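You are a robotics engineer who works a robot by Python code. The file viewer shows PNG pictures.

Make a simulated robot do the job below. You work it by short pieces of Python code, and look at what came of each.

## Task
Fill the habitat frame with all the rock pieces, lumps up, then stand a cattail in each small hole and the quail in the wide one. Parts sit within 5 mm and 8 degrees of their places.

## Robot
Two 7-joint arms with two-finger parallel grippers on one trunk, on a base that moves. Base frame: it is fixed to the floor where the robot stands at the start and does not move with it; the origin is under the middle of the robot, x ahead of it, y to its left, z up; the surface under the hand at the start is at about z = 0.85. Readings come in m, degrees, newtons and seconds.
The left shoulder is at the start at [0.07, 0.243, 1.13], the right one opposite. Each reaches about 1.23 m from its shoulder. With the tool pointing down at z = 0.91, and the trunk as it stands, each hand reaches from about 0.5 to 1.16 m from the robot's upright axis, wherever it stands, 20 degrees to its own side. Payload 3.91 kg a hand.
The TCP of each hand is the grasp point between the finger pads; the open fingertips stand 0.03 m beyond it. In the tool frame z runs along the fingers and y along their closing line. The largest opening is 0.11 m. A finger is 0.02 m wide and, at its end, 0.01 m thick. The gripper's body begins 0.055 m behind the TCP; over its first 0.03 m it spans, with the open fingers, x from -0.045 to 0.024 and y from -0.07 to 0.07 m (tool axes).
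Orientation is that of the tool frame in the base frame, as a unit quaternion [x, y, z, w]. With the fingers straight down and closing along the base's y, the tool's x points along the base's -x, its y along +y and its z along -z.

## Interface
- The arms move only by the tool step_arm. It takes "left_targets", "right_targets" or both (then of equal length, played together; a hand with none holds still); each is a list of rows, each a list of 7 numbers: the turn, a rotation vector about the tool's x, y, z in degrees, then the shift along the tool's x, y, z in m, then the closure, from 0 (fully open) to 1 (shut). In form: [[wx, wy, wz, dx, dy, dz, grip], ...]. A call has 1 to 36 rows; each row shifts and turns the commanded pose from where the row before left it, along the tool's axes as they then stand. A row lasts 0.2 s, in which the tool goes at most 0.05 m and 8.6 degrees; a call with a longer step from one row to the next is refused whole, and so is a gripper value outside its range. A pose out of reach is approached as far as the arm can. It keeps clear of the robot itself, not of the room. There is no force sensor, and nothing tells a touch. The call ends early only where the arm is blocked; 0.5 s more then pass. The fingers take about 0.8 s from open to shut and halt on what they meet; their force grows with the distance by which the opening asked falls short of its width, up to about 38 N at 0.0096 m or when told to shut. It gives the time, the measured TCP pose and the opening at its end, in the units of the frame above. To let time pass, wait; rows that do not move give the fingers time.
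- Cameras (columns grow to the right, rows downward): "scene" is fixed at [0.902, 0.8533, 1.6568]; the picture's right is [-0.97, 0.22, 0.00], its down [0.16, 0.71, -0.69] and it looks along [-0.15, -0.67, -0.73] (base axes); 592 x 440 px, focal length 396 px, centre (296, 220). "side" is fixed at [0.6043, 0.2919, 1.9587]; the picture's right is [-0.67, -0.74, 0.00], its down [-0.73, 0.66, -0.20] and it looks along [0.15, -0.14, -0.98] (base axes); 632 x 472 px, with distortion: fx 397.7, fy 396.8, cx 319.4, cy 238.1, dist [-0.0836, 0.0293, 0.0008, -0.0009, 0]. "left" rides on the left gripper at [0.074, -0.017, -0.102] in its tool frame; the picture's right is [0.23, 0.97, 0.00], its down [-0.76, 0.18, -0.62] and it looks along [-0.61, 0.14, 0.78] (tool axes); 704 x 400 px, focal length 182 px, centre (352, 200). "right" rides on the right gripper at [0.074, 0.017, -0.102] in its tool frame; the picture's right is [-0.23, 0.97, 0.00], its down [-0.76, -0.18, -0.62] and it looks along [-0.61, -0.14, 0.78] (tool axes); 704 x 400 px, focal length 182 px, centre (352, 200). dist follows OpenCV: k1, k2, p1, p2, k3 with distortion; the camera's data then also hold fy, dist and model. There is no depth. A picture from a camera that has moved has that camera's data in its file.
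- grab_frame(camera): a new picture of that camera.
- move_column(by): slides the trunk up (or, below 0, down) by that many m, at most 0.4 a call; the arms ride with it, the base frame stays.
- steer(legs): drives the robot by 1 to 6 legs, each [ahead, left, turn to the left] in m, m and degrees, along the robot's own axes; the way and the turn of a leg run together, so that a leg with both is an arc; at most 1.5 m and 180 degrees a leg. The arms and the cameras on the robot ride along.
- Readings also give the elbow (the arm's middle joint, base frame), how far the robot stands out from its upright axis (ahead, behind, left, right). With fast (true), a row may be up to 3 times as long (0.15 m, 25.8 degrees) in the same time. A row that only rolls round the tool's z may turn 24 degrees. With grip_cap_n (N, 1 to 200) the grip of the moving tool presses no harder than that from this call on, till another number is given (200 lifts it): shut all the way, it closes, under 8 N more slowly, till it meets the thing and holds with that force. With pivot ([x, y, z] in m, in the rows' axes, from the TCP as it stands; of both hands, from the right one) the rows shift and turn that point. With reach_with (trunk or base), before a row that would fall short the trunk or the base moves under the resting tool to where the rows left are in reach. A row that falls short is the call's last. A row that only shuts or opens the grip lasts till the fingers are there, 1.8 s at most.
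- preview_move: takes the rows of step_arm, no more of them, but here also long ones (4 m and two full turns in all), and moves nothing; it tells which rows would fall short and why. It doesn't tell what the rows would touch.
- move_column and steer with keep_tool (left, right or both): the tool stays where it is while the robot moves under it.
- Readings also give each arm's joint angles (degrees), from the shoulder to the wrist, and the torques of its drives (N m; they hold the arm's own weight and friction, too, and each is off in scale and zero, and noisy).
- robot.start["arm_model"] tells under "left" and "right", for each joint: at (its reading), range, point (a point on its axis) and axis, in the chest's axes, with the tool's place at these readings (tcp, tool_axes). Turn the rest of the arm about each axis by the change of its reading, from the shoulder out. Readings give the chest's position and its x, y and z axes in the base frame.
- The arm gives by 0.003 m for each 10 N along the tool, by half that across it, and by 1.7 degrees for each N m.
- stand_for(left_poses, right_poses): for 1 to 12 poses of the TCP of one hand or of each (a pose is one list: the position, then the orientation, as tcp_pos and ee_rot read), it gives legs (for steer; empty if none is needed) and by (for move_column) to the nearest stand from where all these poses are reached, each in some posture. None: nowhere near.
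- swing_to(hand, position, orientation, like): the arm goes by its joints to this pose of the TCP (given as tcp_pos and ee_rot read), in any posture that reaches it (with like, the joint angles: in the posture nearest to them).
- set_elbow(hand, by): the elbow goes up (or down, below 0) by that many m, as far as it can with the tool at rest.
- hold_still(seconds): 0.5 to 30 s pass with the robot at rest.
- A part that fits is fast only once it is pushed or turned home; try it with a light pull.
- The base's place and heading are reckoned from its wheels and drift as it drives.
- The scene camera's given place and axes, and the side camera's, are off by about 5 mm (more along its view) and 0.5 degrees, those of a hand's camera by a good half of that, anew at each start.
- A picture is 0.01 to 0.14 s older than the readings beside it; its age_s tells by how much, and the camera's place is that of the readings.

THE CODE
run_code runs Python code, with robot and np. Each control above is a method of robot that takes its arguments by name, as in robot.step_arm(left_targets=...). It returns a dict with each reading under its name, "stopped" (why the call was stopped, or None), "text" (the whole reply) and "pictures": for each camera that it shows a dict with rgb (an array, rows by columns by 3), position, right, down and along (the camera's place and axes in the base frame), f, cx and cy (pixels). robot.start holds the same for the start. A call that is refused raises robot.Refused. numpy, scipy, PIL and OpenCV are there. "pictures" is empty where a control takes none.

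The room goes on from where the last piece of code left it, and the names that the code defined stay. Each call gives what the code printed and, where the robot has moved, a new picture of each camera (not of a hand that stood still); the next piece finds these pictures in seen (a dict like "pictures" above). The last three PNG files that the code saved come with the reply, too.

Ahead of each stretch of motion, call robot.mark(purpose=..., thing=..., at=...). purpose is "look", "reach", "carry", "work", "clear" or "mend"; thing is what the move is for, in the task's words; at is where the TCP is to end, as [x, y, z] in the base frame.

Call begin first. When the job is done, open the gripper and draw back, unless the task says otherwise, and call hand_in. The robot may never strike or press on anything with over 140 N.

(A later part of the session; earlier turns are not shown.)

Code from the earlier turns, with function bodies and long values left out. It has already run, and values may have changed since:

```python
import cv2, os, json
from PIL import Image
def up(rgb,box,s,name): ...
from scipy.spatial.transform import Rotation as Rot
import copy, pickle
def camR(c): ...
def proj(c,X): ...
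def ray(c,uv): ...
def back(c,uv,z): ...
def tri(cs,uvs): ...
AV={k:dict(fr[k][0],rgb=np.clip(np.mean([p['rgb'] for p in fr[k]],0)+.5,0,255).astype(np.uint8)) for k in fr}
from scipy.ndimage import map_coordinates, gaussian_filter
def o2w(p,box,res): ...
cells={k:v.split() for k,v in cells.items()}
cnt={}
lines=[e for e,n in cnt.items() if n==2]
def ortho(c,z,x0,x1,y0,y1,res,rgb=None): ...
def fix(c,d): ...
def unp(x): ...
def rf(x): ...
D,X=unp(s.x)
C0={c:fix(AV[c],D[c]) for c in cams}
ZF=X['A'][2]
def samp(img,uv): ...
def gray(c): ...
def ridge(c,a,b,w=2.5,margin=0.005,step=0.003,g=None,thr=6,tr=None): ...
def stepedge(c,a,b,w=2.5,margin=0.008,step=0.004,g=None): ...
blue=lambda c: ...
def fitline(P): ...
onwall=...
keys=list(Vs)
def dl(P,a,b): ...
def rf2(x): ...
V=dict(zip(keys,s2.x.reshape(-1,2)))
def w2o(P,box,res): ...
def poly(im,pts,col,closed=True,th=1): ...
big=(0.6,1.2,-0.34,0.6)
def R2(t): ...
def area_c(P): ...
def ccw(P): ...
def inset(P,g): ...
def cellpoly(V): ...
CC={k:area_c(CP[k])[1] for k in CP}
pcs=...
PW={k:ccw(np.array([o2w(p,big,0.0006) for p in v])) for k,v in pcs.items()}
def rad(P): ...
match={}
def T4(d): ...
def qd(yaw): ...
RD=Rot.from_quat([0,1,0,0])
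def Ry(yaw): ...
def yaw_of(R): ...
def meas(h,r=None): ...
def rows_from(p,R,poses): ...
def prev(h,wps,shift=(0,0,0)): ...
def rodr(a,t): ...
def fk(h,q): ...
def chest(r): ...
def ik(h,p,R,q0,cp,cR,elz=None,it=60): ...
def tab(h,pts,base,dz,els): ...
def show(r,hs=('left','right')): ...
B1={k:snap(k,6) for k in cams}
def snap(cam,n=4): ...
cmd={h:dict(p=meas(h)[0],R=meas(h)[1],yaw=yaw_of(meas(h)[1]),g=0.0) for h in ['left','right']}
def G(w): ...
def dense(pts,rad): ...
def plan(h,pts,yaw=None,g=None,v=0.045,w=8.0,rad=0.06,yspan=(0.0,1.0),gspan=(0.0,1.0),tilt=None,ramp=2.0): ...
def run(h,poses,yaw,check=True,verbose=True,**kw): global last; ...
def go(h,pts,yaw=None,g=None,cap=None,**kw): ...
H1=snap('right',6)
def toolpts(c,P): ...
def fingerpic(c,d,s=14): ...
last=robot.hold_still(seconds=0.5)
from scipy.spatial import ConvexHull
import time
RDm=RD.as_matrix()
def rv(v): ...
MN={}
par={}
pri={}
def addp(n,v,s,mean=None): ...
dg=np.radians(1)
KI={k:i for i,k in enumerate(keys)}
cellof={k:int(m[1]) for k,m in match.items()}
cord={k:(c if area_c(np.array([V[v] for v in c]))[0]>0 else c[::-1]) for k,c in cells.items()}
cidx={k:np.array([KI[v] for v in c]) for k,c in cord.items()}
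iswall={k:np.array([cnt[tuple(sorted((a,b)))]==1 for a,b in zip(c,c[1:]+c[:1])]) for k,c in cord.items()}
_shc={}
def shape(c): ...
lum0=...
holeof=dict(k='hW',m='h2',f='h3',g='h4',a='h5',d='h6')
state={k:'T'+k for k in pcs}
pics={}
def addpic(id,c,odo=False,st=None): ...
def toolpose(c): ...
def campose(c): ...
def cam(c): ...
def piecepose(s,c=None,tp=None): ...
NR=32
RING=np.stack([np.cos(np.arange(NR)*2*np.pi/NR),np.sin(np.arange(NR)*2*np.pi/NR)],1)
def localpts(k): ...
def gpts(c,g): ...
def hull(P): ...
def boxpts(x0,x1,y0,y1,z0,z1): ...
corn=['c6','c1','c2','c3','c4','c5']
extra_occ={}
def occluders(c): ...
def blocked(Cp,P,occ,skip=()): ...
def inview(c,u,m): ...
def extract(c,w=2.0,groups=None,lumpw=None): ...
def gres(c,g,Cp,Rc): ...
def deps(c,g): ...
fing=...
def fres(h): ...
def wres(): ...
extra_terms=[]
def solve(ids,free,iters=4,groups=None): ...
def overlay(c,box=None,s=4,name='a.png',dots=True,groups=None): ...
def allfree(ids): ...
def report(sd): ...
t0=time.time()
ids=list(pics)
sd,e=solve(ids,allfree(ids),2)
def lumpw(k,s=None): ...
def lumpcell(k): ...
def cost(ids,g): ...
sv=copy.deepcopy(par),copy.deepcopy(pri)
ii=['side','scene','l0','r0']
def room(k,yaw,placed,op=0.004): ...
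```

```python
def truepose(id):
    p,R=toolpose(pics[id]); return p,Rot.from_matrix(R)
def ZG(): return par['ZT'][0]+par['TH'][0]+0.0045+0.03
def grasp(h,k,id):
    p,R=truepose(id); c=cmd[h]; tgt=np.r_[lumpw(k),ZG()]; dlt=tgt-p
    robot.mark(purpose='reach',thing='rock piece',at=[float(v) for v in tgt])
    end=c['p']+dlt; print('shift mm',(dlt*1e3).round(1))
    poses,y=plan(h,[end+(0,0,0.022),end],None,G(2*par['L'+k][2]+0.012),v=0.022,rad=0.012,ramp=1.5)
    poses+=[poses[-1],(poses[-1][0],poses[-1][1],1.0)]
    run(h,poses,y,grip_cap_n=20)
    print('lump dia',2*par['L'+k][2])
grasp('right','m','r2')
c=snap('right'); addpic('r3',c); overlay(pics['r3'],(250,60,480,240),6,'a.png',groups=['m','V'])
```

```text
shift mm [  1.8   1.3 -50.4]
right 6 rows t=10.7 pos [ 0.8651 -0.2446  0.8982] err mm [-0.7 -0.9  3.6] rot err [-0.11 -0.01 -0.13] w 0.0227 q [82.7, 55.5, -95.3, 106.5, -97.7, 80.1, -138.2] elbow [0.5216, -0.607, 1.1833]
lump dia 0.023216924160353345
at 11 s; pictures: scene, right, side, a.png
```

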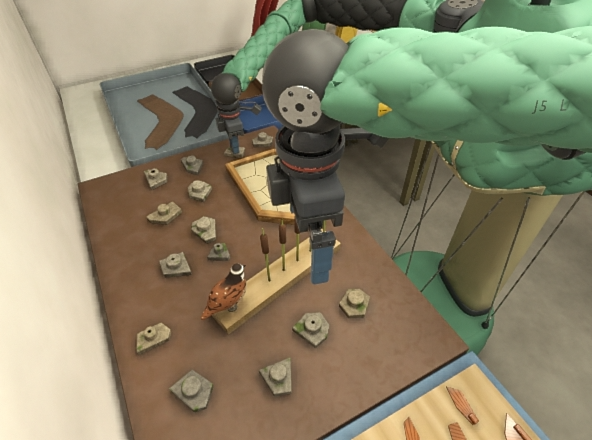

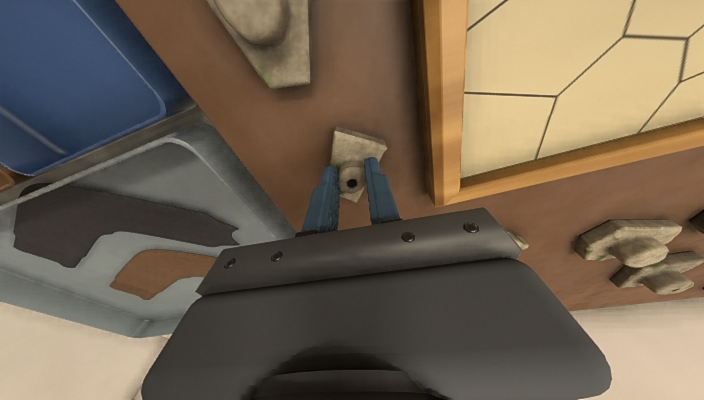

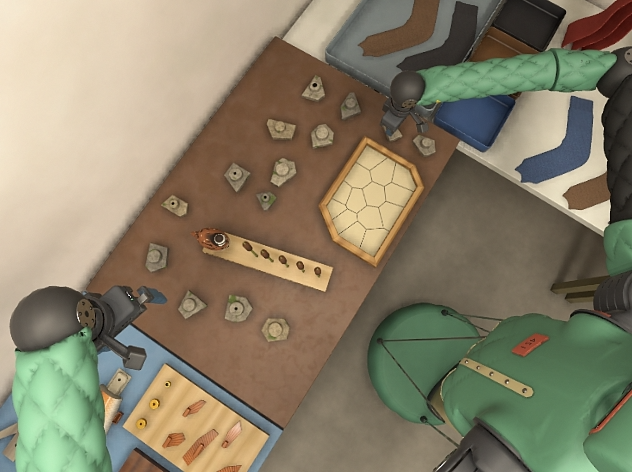

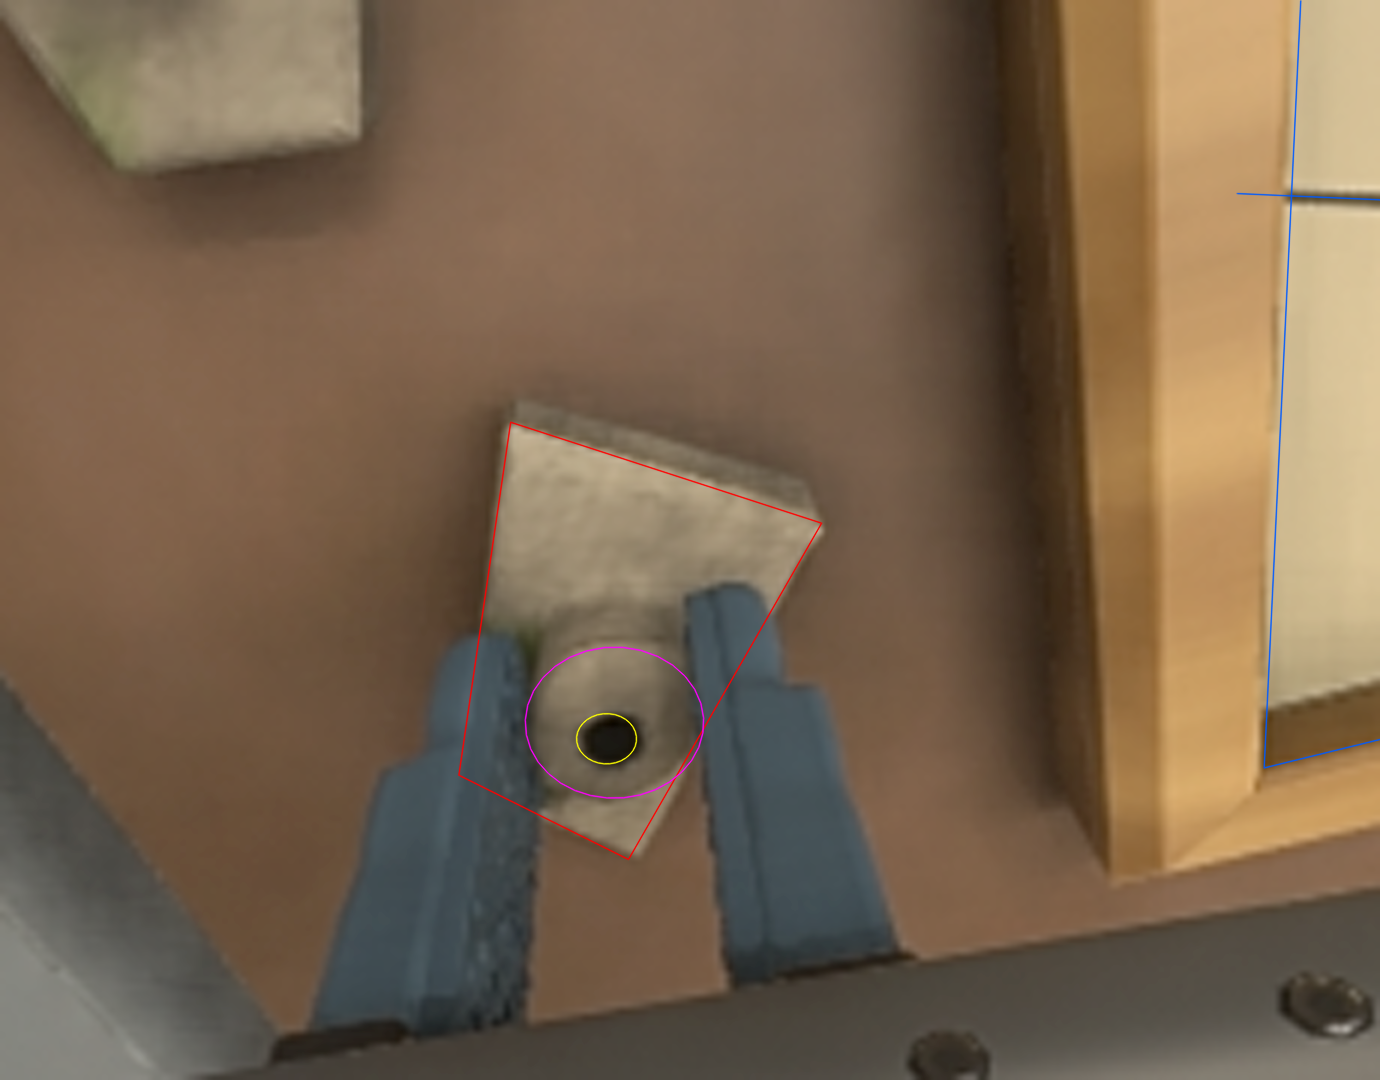

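```python
def newheld(k,id):
    c=pics[id]; p,R=toolpose(c); F=R@RDm.T; pp,RR=piecepose(state[k],c); l=F.T@(pp-p); M=F.T@RR
    th=np.arctan2(M[1,0],M[0,0]); t=Rot.from_matrix(M@rv(np.array([0,0,-th]))).as_rotvec()
    n='H'+k+id; addp(n,[l[0],l[1],th,l[2],t[0],t[1]],[.002,.002,3*dg,.0005,.5*dg,.5*dg]); state[k]=n; return n
def localfit(id,free=(),ws=(2.5,1.5,1.5),groups=None):
    c=pics[id]
    for w in ws:
        extract(c,w,groups); sd,e=solve([id],['d'+id]+list(free),2,groups)
    return sd,e
sd,e=localfit('r3',groups=['V']+[k for k in pcs if k!='m'])
p,R=truepose('r3'); print(p,(p-cmd['right']['p'])*1e3,sd,e,par['dr3'])
print(pics['r3']['position']-pics['r3']['R'].apply(MN['right'][0]),last['right_joint torques'],last['chest position'])
```

```text
[ 0.8646 -0.2443  0.8974] [-1.1823 -0.6921  2.7657] {'dr3': array([0.0007, 0.0008, 0.0004, 0.0001, 0.0001, 0.0002])} 0.17985833415395514 [-0.0008  0.0001  0.0002  0.0001  0.0007 -0.0005]
[ 0.8639 -0.2455  0.8976] [39.63, 2.93, 15.33, -0.58, 0.37, -0.13, 0.11] [0.1297, 0.0615, 1.2279]
at 11 s; pictures: none, as the robot has not moved
```

```python
def wrap(a): return (a+180)%360-180
def goal(k,z,xyth=None):
    v=par[state[k]]; cc=shape(cellof[k])[1]; th=0.
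    if xyth is not None: cc=xyth[:2]; th=xyth[2]
    yaw=np.degrees(th-v[2]); F=rv(np.array([0,0,th-v[2]]))
    return np.r_[cc,z]-F@np.array([v[0],v[1],v[3]]),yaw
def carry(h,k,turn,zc=0.985,via=(),hov=0.017,**kw):
    c=cmd[h]; p,yaw=goal(k,par['ZF'][0]+hov); yaw=c['yaw']+turn+wrap(yaw-c['yaw']-turn)
    robot.mark(purpose='carry',thing='rock piece',at=[float(v) for v in p-(0,0,hov)])
    pts=[np.r_[c['p'][:2],zc]]+list(via)+[np.r_[p[:2],kw.pop('zc2',zc)],p]
    L=np.linalg.norm(np.diff(dense([c['p']]+pts,0.045),axis=0),axis=1).sum()
    go(h,pts,yaw,rad=0.045,yspan=(0.025/L,1-0.03/L),**kw); print('yaw',yaw)
def newpic(h,n=4):
    id=h[0]+str(len(pics)); addpic(id,snap(h,n)); return id
def hovercheck(h,k,name='a.png'):
    id=newpic(h); c=pics[id]; s=state[k]; v0=par[s].copy()
    sd,e=localfit(id,[s]); p,R=piecepose(s,c); tp,tR=truepose(id)
    print(id,'fit',round(e,3),'held change mm/deg',((par[s]-v0)*[1e3,1e3,57.3,1e3,57.3,57.3]).round(2),'sd',(sd[s]*[1e3,1e3,57.3,1e3,57.3,57.3]).round(2),'n',{g:len(o[0]) for g,o in c['obs'].items()})
    print(' piece-cell mm',((p-np.r_[shape(cellof[k])[1],par['ZF'][0]])*1e3).round(2),'rot',np.degrees(Rot.from_matrix(R).as_rotvec()).round(2),' true-cmd',((tp-cmd[h]['p'])*1e3).round(2),np.degrees((tR*cmd[h]['R'].inv()).as_rotvec()).round(2))
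    overlay(c,(232,50,472,230),6,name); return id
newheld('m','r3')
carry('right','m',-48)
id=hovercheck('right','m')
```

```text
right 11 rows t=13.4 pos [0.8178 0.0029 0.9301] err mm [-1.2 -0.2  1.7] rot err [0.15 0.07 0.17] w 0.0227 q [83.4, 36.1, -94.0, 110.9, -98.3, 84.1, -66.6] elbow [0.6472, -0.4691, 1.1754]
yaw -38.23789986113647
r9 fit 0.146 held change mm/deg [-0.34  1.14  2.16  0.28 -0.11 -0.  ] sd [0.25 0.21 0.42 0.39 0.43 0.39] n {'V': 290, 'f': 84, 'g': 99, 'h': 69, 'm': 75, 'n': 8}
 piece-cell mm [-1.95  1.97 17.82] rot [ 0.24 -0.04  2.35]  true-cmd [-2.41  0.67  0.54] [ 0.22 -0.02  0.2 ]
at 13 s; pictures: scene, right, side, a.png
```

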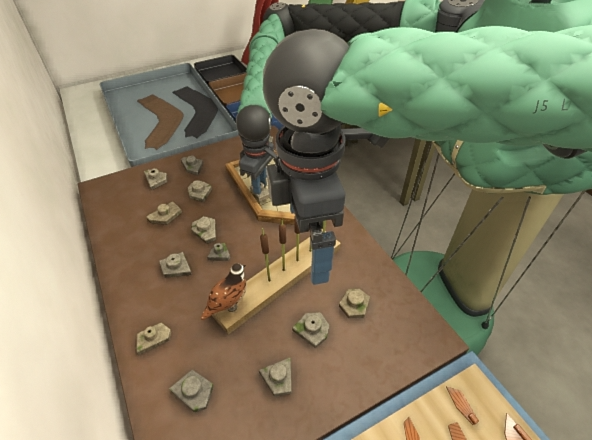

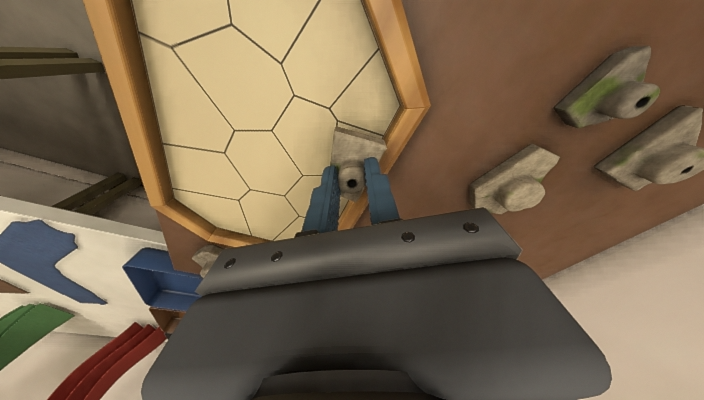

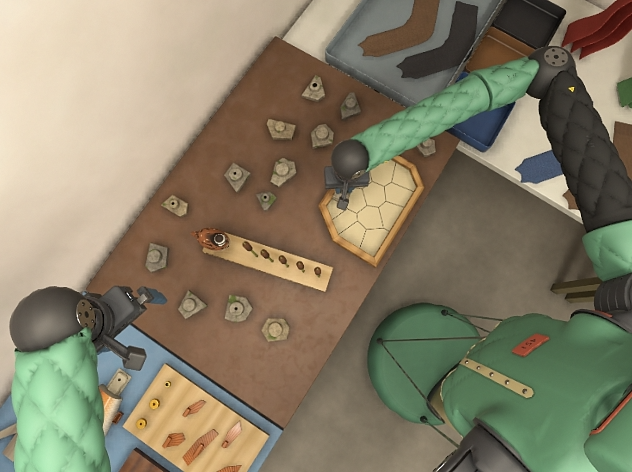

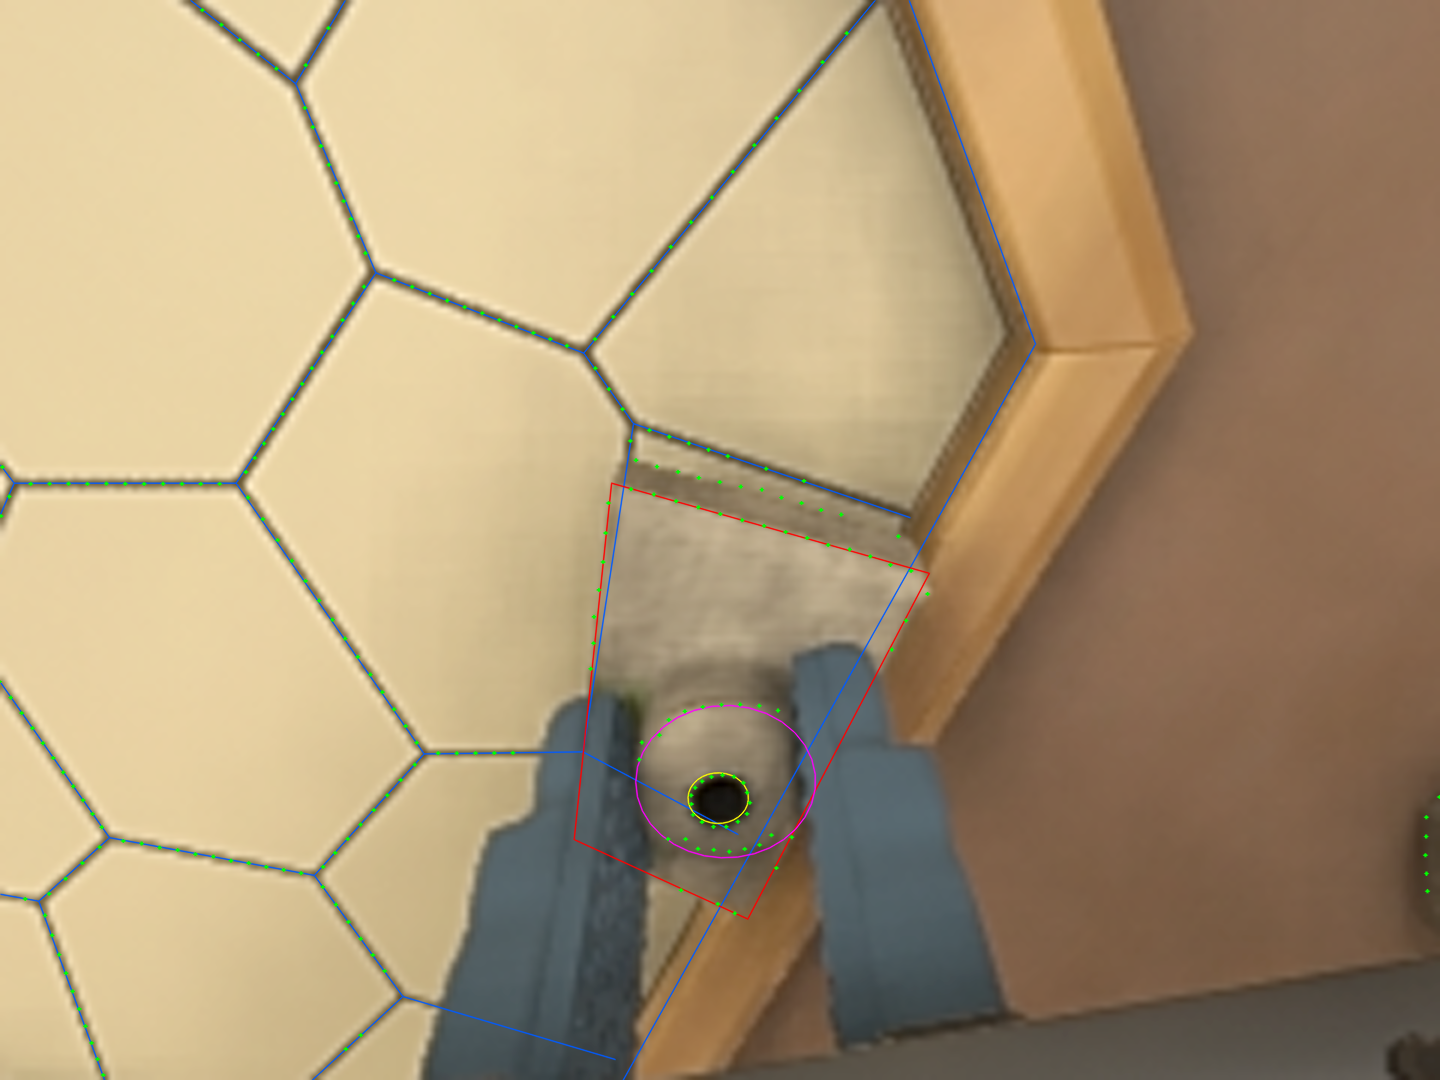

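```python
pics['r3']['st']['m']=state['m']
def globalfit(ids=None,n=2,w=1.5):
    ids=list(pics) if ids is None else ids
    for it in range(n):
        for i in ids: extract(pics[i],w)
        sd,e=solve(ids,allfree(ids),2)
    print('median px',e); return sd
def heldterm(s,id):
    extra_terms.append((lambda:np.array([(piecepose(s,pics[id])[0][2]-par['ZT'][0])/.0002,*(piecepose(s,pics[id])[1][:2,2]/(.3*dg))]),{s,'d'+id,'ZT'}))
pri[state['m']][1][3]=.002
heldterm(state['m'],'r3')
V1=par['V'].copy(); sd=globalfit(); report(sd)
for i in pics:
    if 'd'+i in par: print(i,np.degrees(par['d'+i][:3]).round(2),(par['d'+i][3:]*1e3).round(1))
def status(h,k,id):
    c=pics[id]; p,R=piecepose(state[k],c); tp,tR=truepose(id)
    print(' piece-cell mm',((p-np.r_[shape(cellof[k])[1],par['ZF'][0]])*1e3).round(2),'rot',np.degrees(Rot.from_matrix(R).as_rotvec()).round(2),' true-cmd',((tp-cmd[h]['p'])*1e3).round(2),np.degrees((tR*cmd[h]['R'].inv()).as_rotvec()).round(2))
status('right','m','r9'); print((par['V']-V1).reshape(-1,2).std(0),(par['V']-V1).reshape(-1,2).mean(0))
def ov2(id,k,box,s,name):
    c=pics[id]; im=overlay(c,box,s,None,groups=[k]); P=gpts(c,k); n=len(cidx[cellof[k]]); poly(im,(proj(cam(c),P[n:2*n])-box[:2])*s-.5,(0,255,255)); Image.fromarray(im).save(name)
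ov2('r3','m',(300,110,410,215),12,'a.png'); ov2('r9','m',(300,110,410,215),12,'b.png'); ov2('r9','g',(540,30,704,200),8,'c.png')
```

```text
median px 0.10065463016030225
side [ 0.45 -0.11  0.02] [ 0.8 -2.9 -3.1] sd [0.12 0.11 0.06] [2.3 2.4 1. ]
scene [-0.08  0.41  0.15] [ 4.5 -3.2 -2.8] sd [0.06 0.07 0.07] [1.5 1.3 1.2]
left [ 0.09 -0.02 -0.01] [-0.1 -0.3  4.7] sd [0.09 0.08 0.07] [0.3 0.3 0.4]
right [ 0.14 -0.28 -0.04] [-0.9 -0.4 -1.6] sd [0.06 0.06 0.06] [0.2 0.3 0.4]
odo [ 0.15 -0.06 -0.72] [0.75 1.14 1.29]
ZF [862.65] [0.58]
ZT [848.93] [0.62]
RH [12.36] [0.16]
TH [12.49] [0.15]
HL [32.53] [0.23]
gap [0.81 0.84] [0.05 0.14]
pad [ 9.4  29.99] [0.1  0.29]
l0 [ 0.02 -0.06 -0.05] [-0.3 -0.3 -0. ]
r0 [ 0.02 -0.07 -0.01] [0.3 0.3 0.5]
l1 [-0.03  0.06  0.05] [ 0.  -0.4 -0. ]
r1 [ 0.   -0.02  0.03] [-0.3 -0.5  0.5]
r2 [ 0.08  0.01 -0.07] [-1.1  0.3  0. ]
r3 [-0.04 -0.   -0.  ] [ 0.1  0.4 -0.2]
r9 [ 0.06  0.02 -0.  ] [-0.3  0.6 -0.9]
 piece-cell mm [-1.87  1.97 17.78] rot [ 0.32 -0.06  2.01]  true-cmd [-2.35  0.27  0.87] [ 0.26 -0.02  0.18]
[0.0002 0.0002] [ 0.0001 -0.0003]
at 13 s; pictures: a.png, b.png, c.png
```

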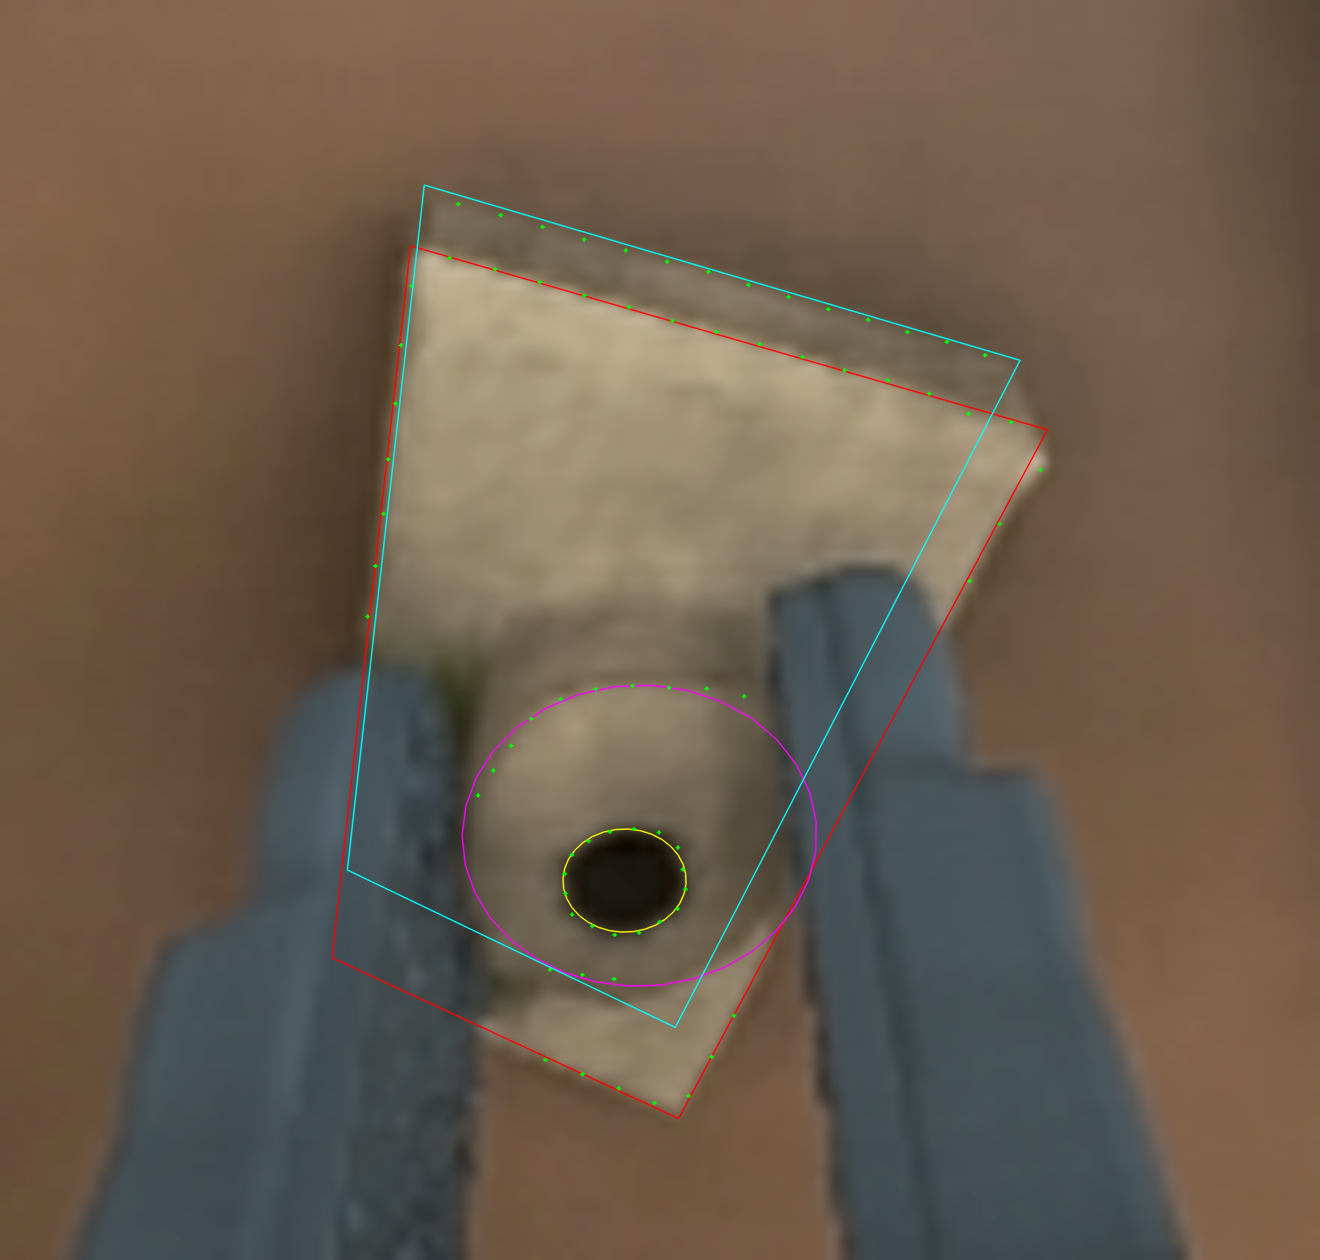

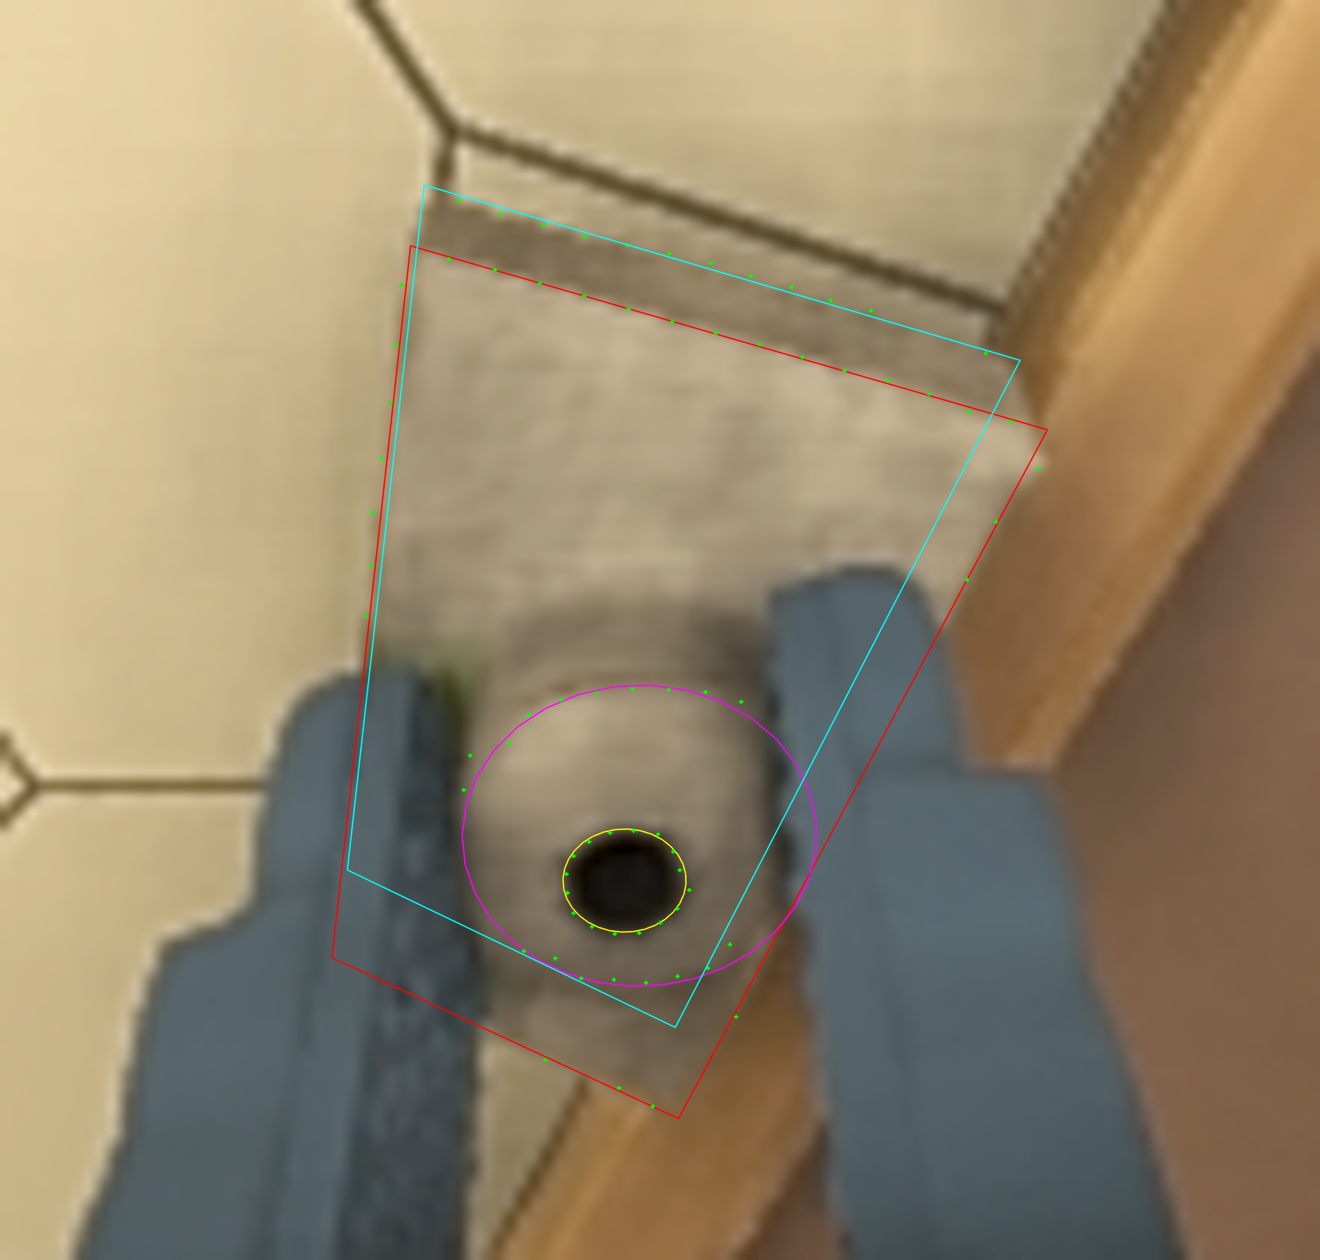

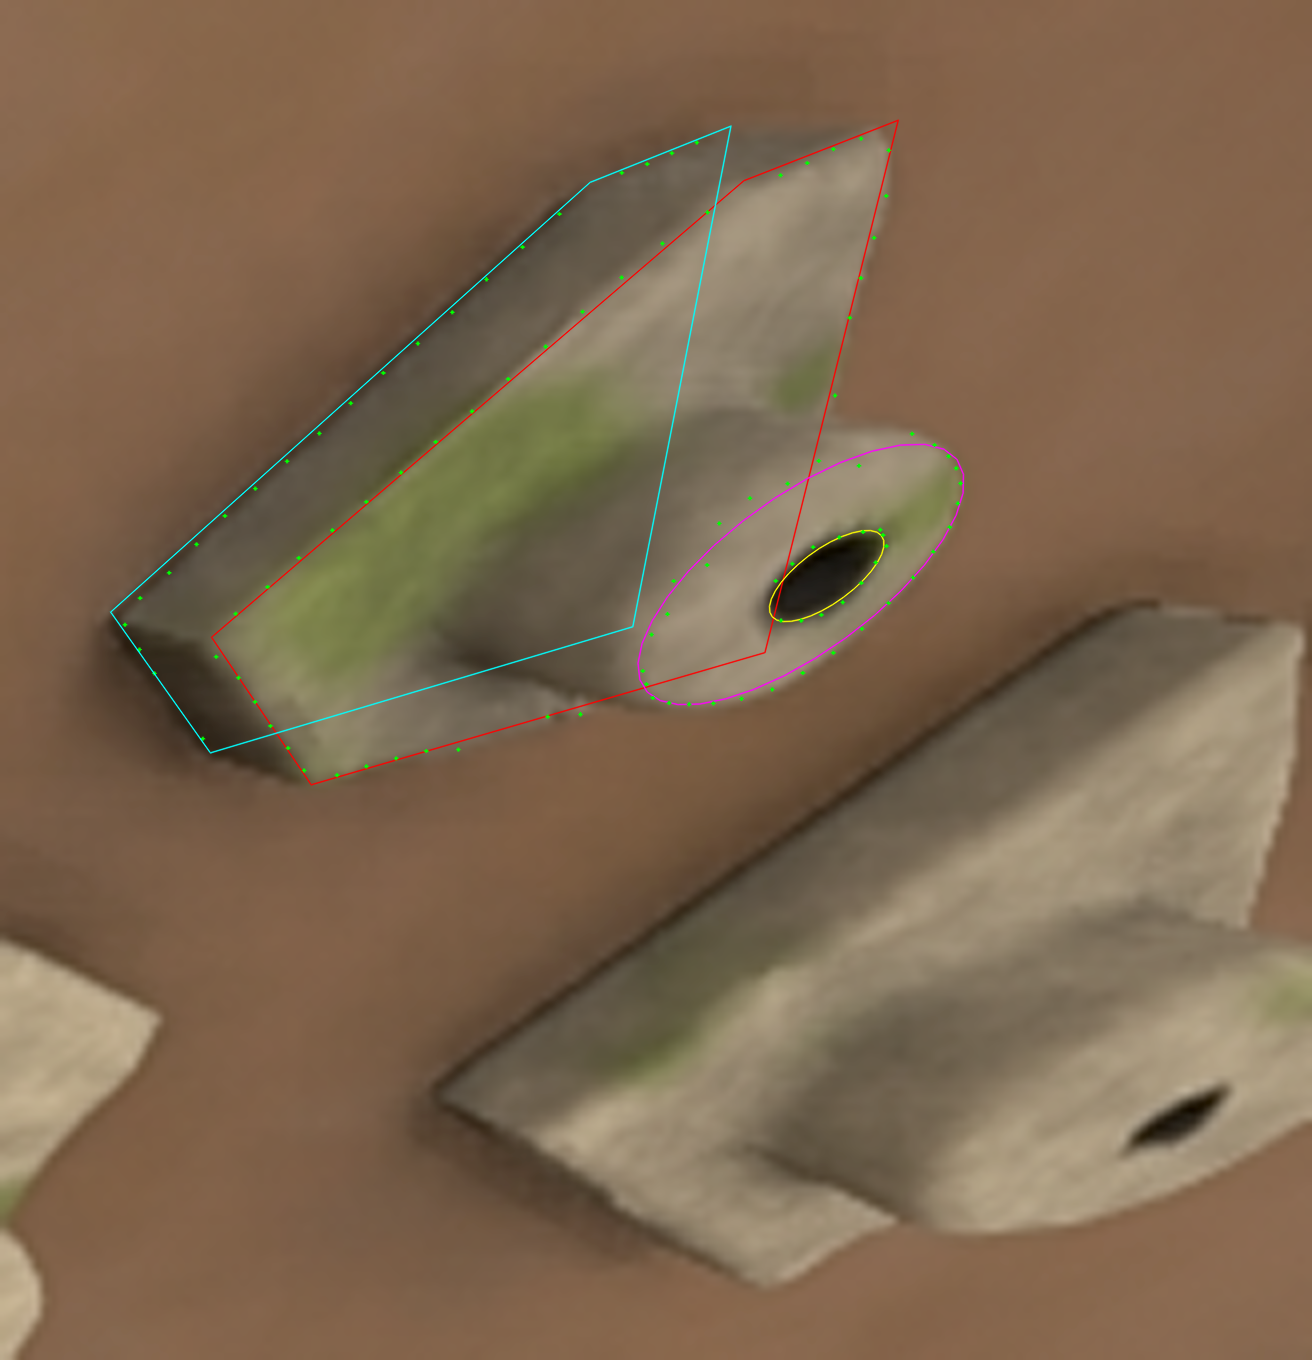

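```python
def lower(h,k,id,zend=0.0,bias=(0,0,0),xyth=None):
    c=cmd[h]; p,R=piecepose(state[k],pics[id]); tp,tR=truepose(id); cc=shape(cellof[k])[1]; th=0
    if xyth is not None: cc,th=xyth[:2],xyth[2]
    dth=th-np.arctan2(R[1,0],R[0,0]); want=np.r_[cc,par['ZF'][0]+zend]+rv(np.array([0,0,dth]))@(tp-p)
    d=want-tp+np.array(bias); end=c['p']+d; yaw=c['yaw']+np.degrees(dth); print('shift',(d*1e3).round(2),np.degrees(dth).round(2))
    z0=c['p'][2]; Rn=Rot.from_euler('z',dth)*c['R']
    poses=[(np.r_[end[:2],z0+d[2]*f],Rn,c['g']) for f in (0.05,0.2,0.45,0.72,0.92,1.0)]
    run(h,poses,yaw)
lower('right','m','r9')
id=hovercheck('right','m'); print(last['right_joint torques'])
```

```text
shift [  1.88  -1.95 -17.78] -2.01
right 6 rows t=14.8 pos [0.8204 0.001  0.9141] err mm [-0.5 -0.1  3.5] rot err [ 0.03 -0.25  0.11] w 0.0227 q [82.4, 36.0, -94.4, 110.2, -99.5, 83.5, -65.0] elbow [0.6453, -0.471, 1.171]
r10 fit 0.089 held change mm/deg [-0.06 -0.18 -0.14 -0.   -0.04  0.  ] sd [0.16 0.15 0.34 0.19 0.24 0.23] n {'V': 276, 'f': 40, 'g': 96, 'h': 77, 'm': 78, 'n': 6}
 piece-cell mm [ 0.77 -0.52  2.32] rot [ 0.02 -0.12 -0.1 ]  true-cmd [-1.49  0.09  3.19] [-0.02 -0.11  0.21]
[45.5, 1.35, 15.58, -0.61, 0.47, -0.05, -0.05]
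at 15 s; pictures: scene, right, side, a.png
```

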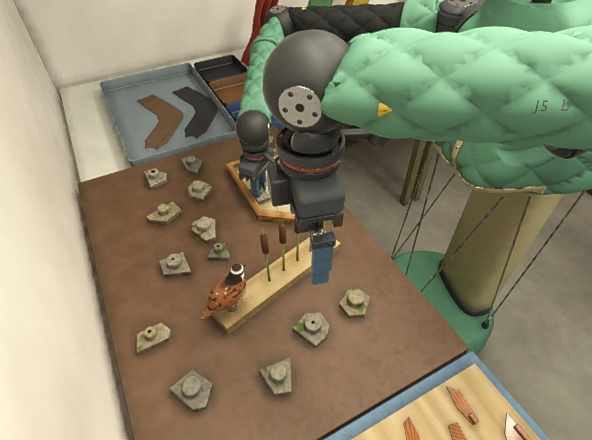

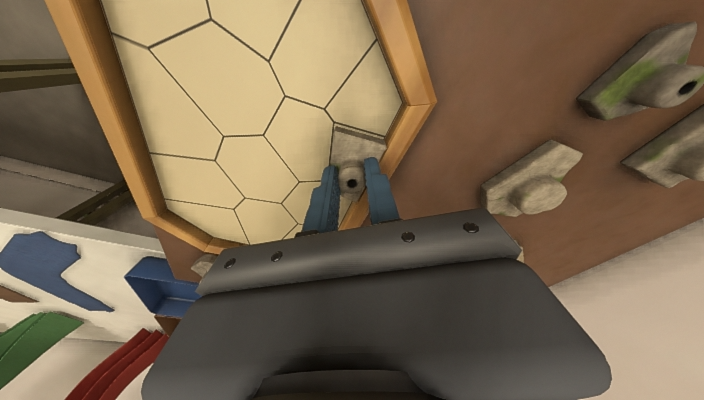

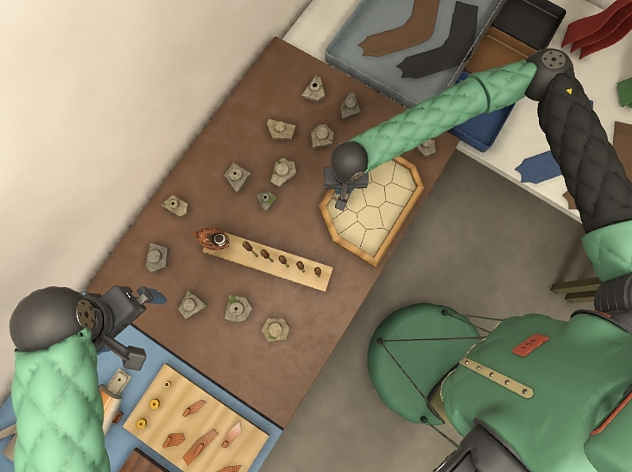

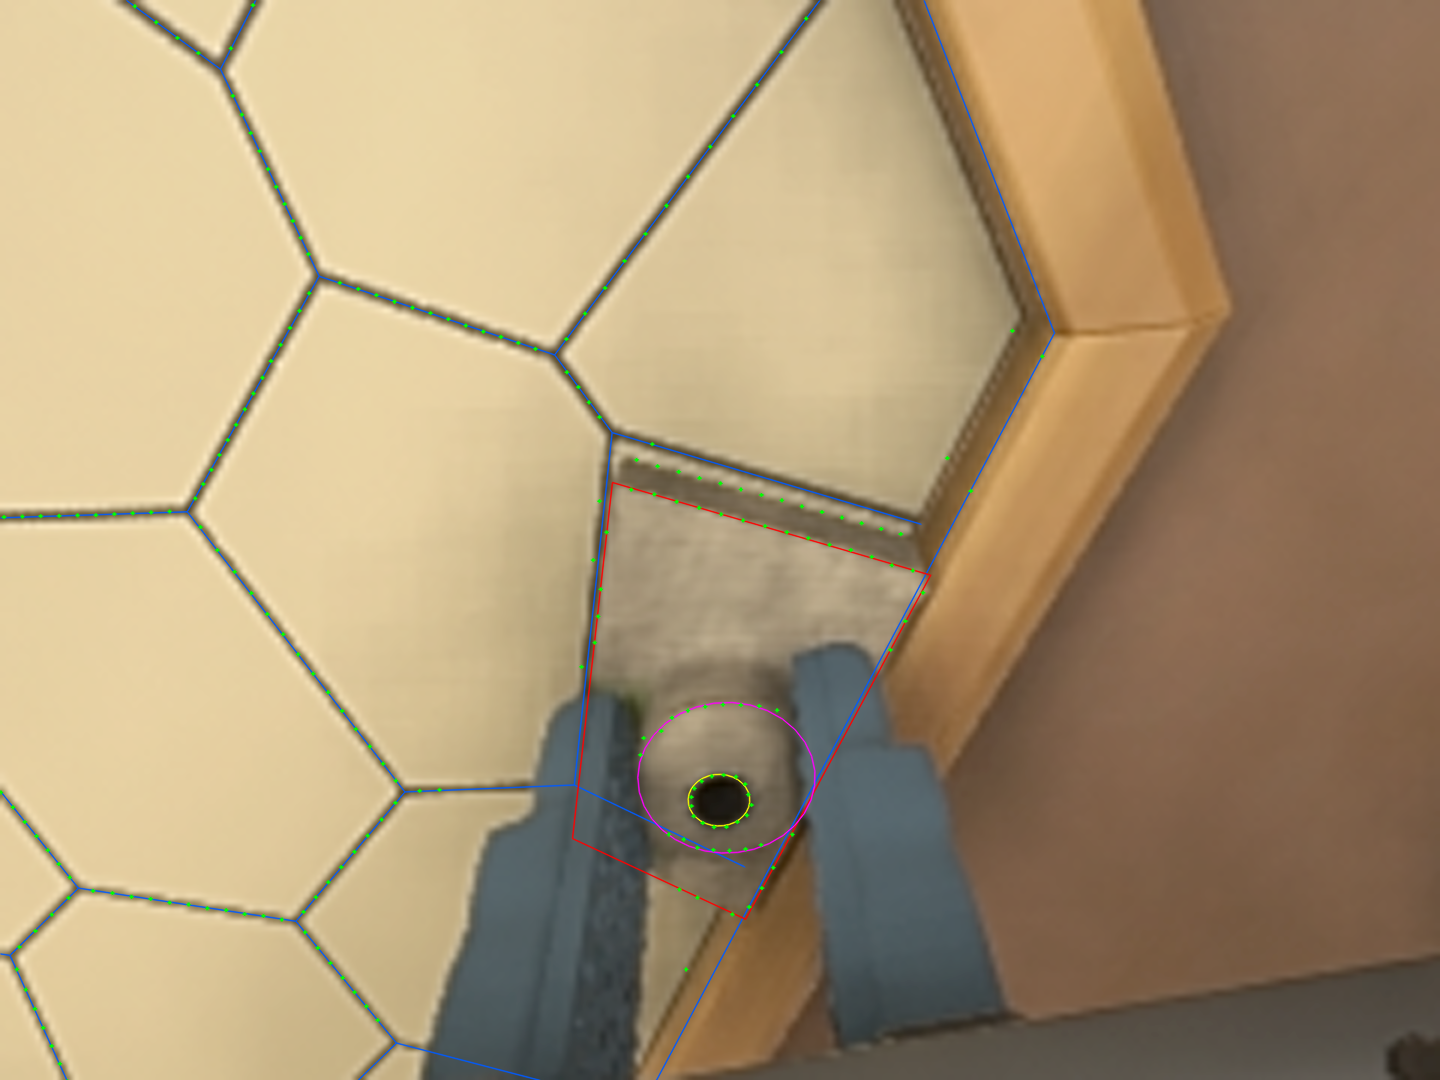

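```python
def plan(h,pts,yaw=None,g=None,v=0.047,w=8.3,rad=0.06,yspan=(0.0,1.0),gspan=(0.0,1.0),tilt=None,v0=0.008,v1=0.003,start=None,acc=0.9,dec=0.7):
    c=cmd[h] if start is None else start; P=dense([c['p']]+list(pts),rad); s=np.r_[0,np.cumsum(np.linalg.norm(np.diff(P,axis=0),axis=1))]; L=s[-1]
    M=1500; u=np.linspace(0,1,M); P=np.stack([np.interp(u*L,s,P[:,i]) for i in range(3)],1)
    yaw=c['yaw'] if yaw is None else yaw; g=c['g'] if g is None else g
    def ease(x,e=0.15):
        x=np.clip(x,0,1); d=np.clip(np.minimum(x,1-x)/e,0,1); f=np.cumsum(d); return f/f[-1]
    fy=ease((u-yspan[0])/(yspan[1]-yspan[0])); fg=np.clip((u-gspan[0])/(gspan[1]-gspan[0]),0,1)
    t0=(c['R']*Ry(c['yaw']).inv()).as_rotvec(); t1=t0 if tilt is None else np.array(tilt)
    dang=np.hypot(abs(yaw-c['yaw']),np.degrees(np.linalg.norm(t1-t0))); um=(u[1:]+u[:-1])/2
    vv=np.minimum(v,np.minimum(v0+acc*um*L,v1+dec*(1-um)*L))
    cost=np.r_[0,np.cumsum(np.maximum(L/(M-1)/vv,np.diff(fy)*dang/w))]; n=int(np.ceil(cost[-1])); poses=[]
    for x in np.arange(1,n+1)/n*cost[-1]:
        uu=np.interp(x,cost,u); f=np.interp(uu,u,fy)
        poses.append((np.array([np.interp(uu,u,P[:,i]) for i in range(3)]),Rot.from_rotvec(t0+(t1-t0)*f)*Ry(c['yaw']+(yaw-c['yaw'])*f),c['g']+(g-c['g'])*np.interp(uu,u,fg)))
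    return poses,yaw
OFF={'right':np.array([-.0014,0,.003]),'left':np.zeros(3)}
def plen(h,pts,rad): return np.linalg.norm(np.diff(dense([cmd[h]['p']]+list(pts),rad),axis=0),axis=1).sum()
def release(h,k,id,dz=None,dxy=(0,0)):
    c=cmd[h]; p,R=piecepose(state[k],pics[id]); poses=[]; q=c['p'].copy()
    if dz is not None: q=q+np.r_[dxy,dz]; poses+=[(q,c['R'],c['g']),(q,c['R'],c['g'])]; run(h,poses,c['yaw'],verbose=False)
    robot.mark(purpose='clear',thing='rock piece',at=[float(v) for v in q+(0,0,.03)])
    run(h,[(q,c['R'],G(last[h+'_width']+0.009))],c['yaw'],verbose=False)
    n='F'+k+id; addp(n,[*(p[:2]+dxy),np.arctan2(R[1,0],R[0,0])],[.001,.001,1.5*dg]); state[k]=n
def approach(h,k,yaw,zc=0.975,via=(),zc2=None,hov=0.04):
    c=cmd[h]; tgt=np.r_[lumpw(k),ZG()]; robot.mark(purpose='reach',thing='rock piece',at=[float(v) for v in tgt])
    e=tgt+(0,0,hov)-OFF[h]; pts=[np.r_[c['p'][:2],zc]]+list(via)+[np.r_[e[:2],zc2 or zc],e]; L=plen(h,pts,.035)
    go(h,pts,yaw,G(2*par['L'+k][2]+0.022),rad=.035,yspan=(0.025/L,1-0.015/L),gspan=(0.04/L,.8))
    id=newpic(h); s=state[k]; v0=par[s].copy(); pri[s]=(v0.copy(),np.array([.0007,.0007,1.5*dg]))
    sd,e=localfit(id,[s,'L'+k]); tp,tR=truepose(id)
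    print(id,'fit',round(e,3),'piece change',((par[s]-v0)*[1e3,1e3,57.3]).round(2),'lump',(par['L'+k]*1e3).round(1),'true-cmd',((tp-cmd[h]['p'])*1e3).round(2),{g:len(o[0]) for g,o in pics[id]['obs'].items()})
    overlay(pics[id],(232,50,472,230),5,'b.png'); return id
release('right','m',id,dz=-0.003,dxy=(-0.0006,0.0004))
id=approach('right','j',-42)
```

```text
right 10 rows t=18.9 pos [ 0.9943 -0.0763  0.9344] err mm [-0.8 -0.6  1.5] rot err [ 0.    0.   -0.05] w 0.0579 q [83.7, 34.1, -91.6, 87.1, -95.3, 84.1, -84.7] elbow [0.6572, -0.4553, 1.1833]
r11 fit 0.178 piece change [ 0.51 -0.31  0.86] lump [-0.8 -0.4 17.8] true-cmd [-1.44  0.17  1.76] {'V': 88, 'h': 33, 'i': 114, 'j': 92, 'l': 7, 'n': 89}
at 19 s; pictures: scene, right, side, b.png
```

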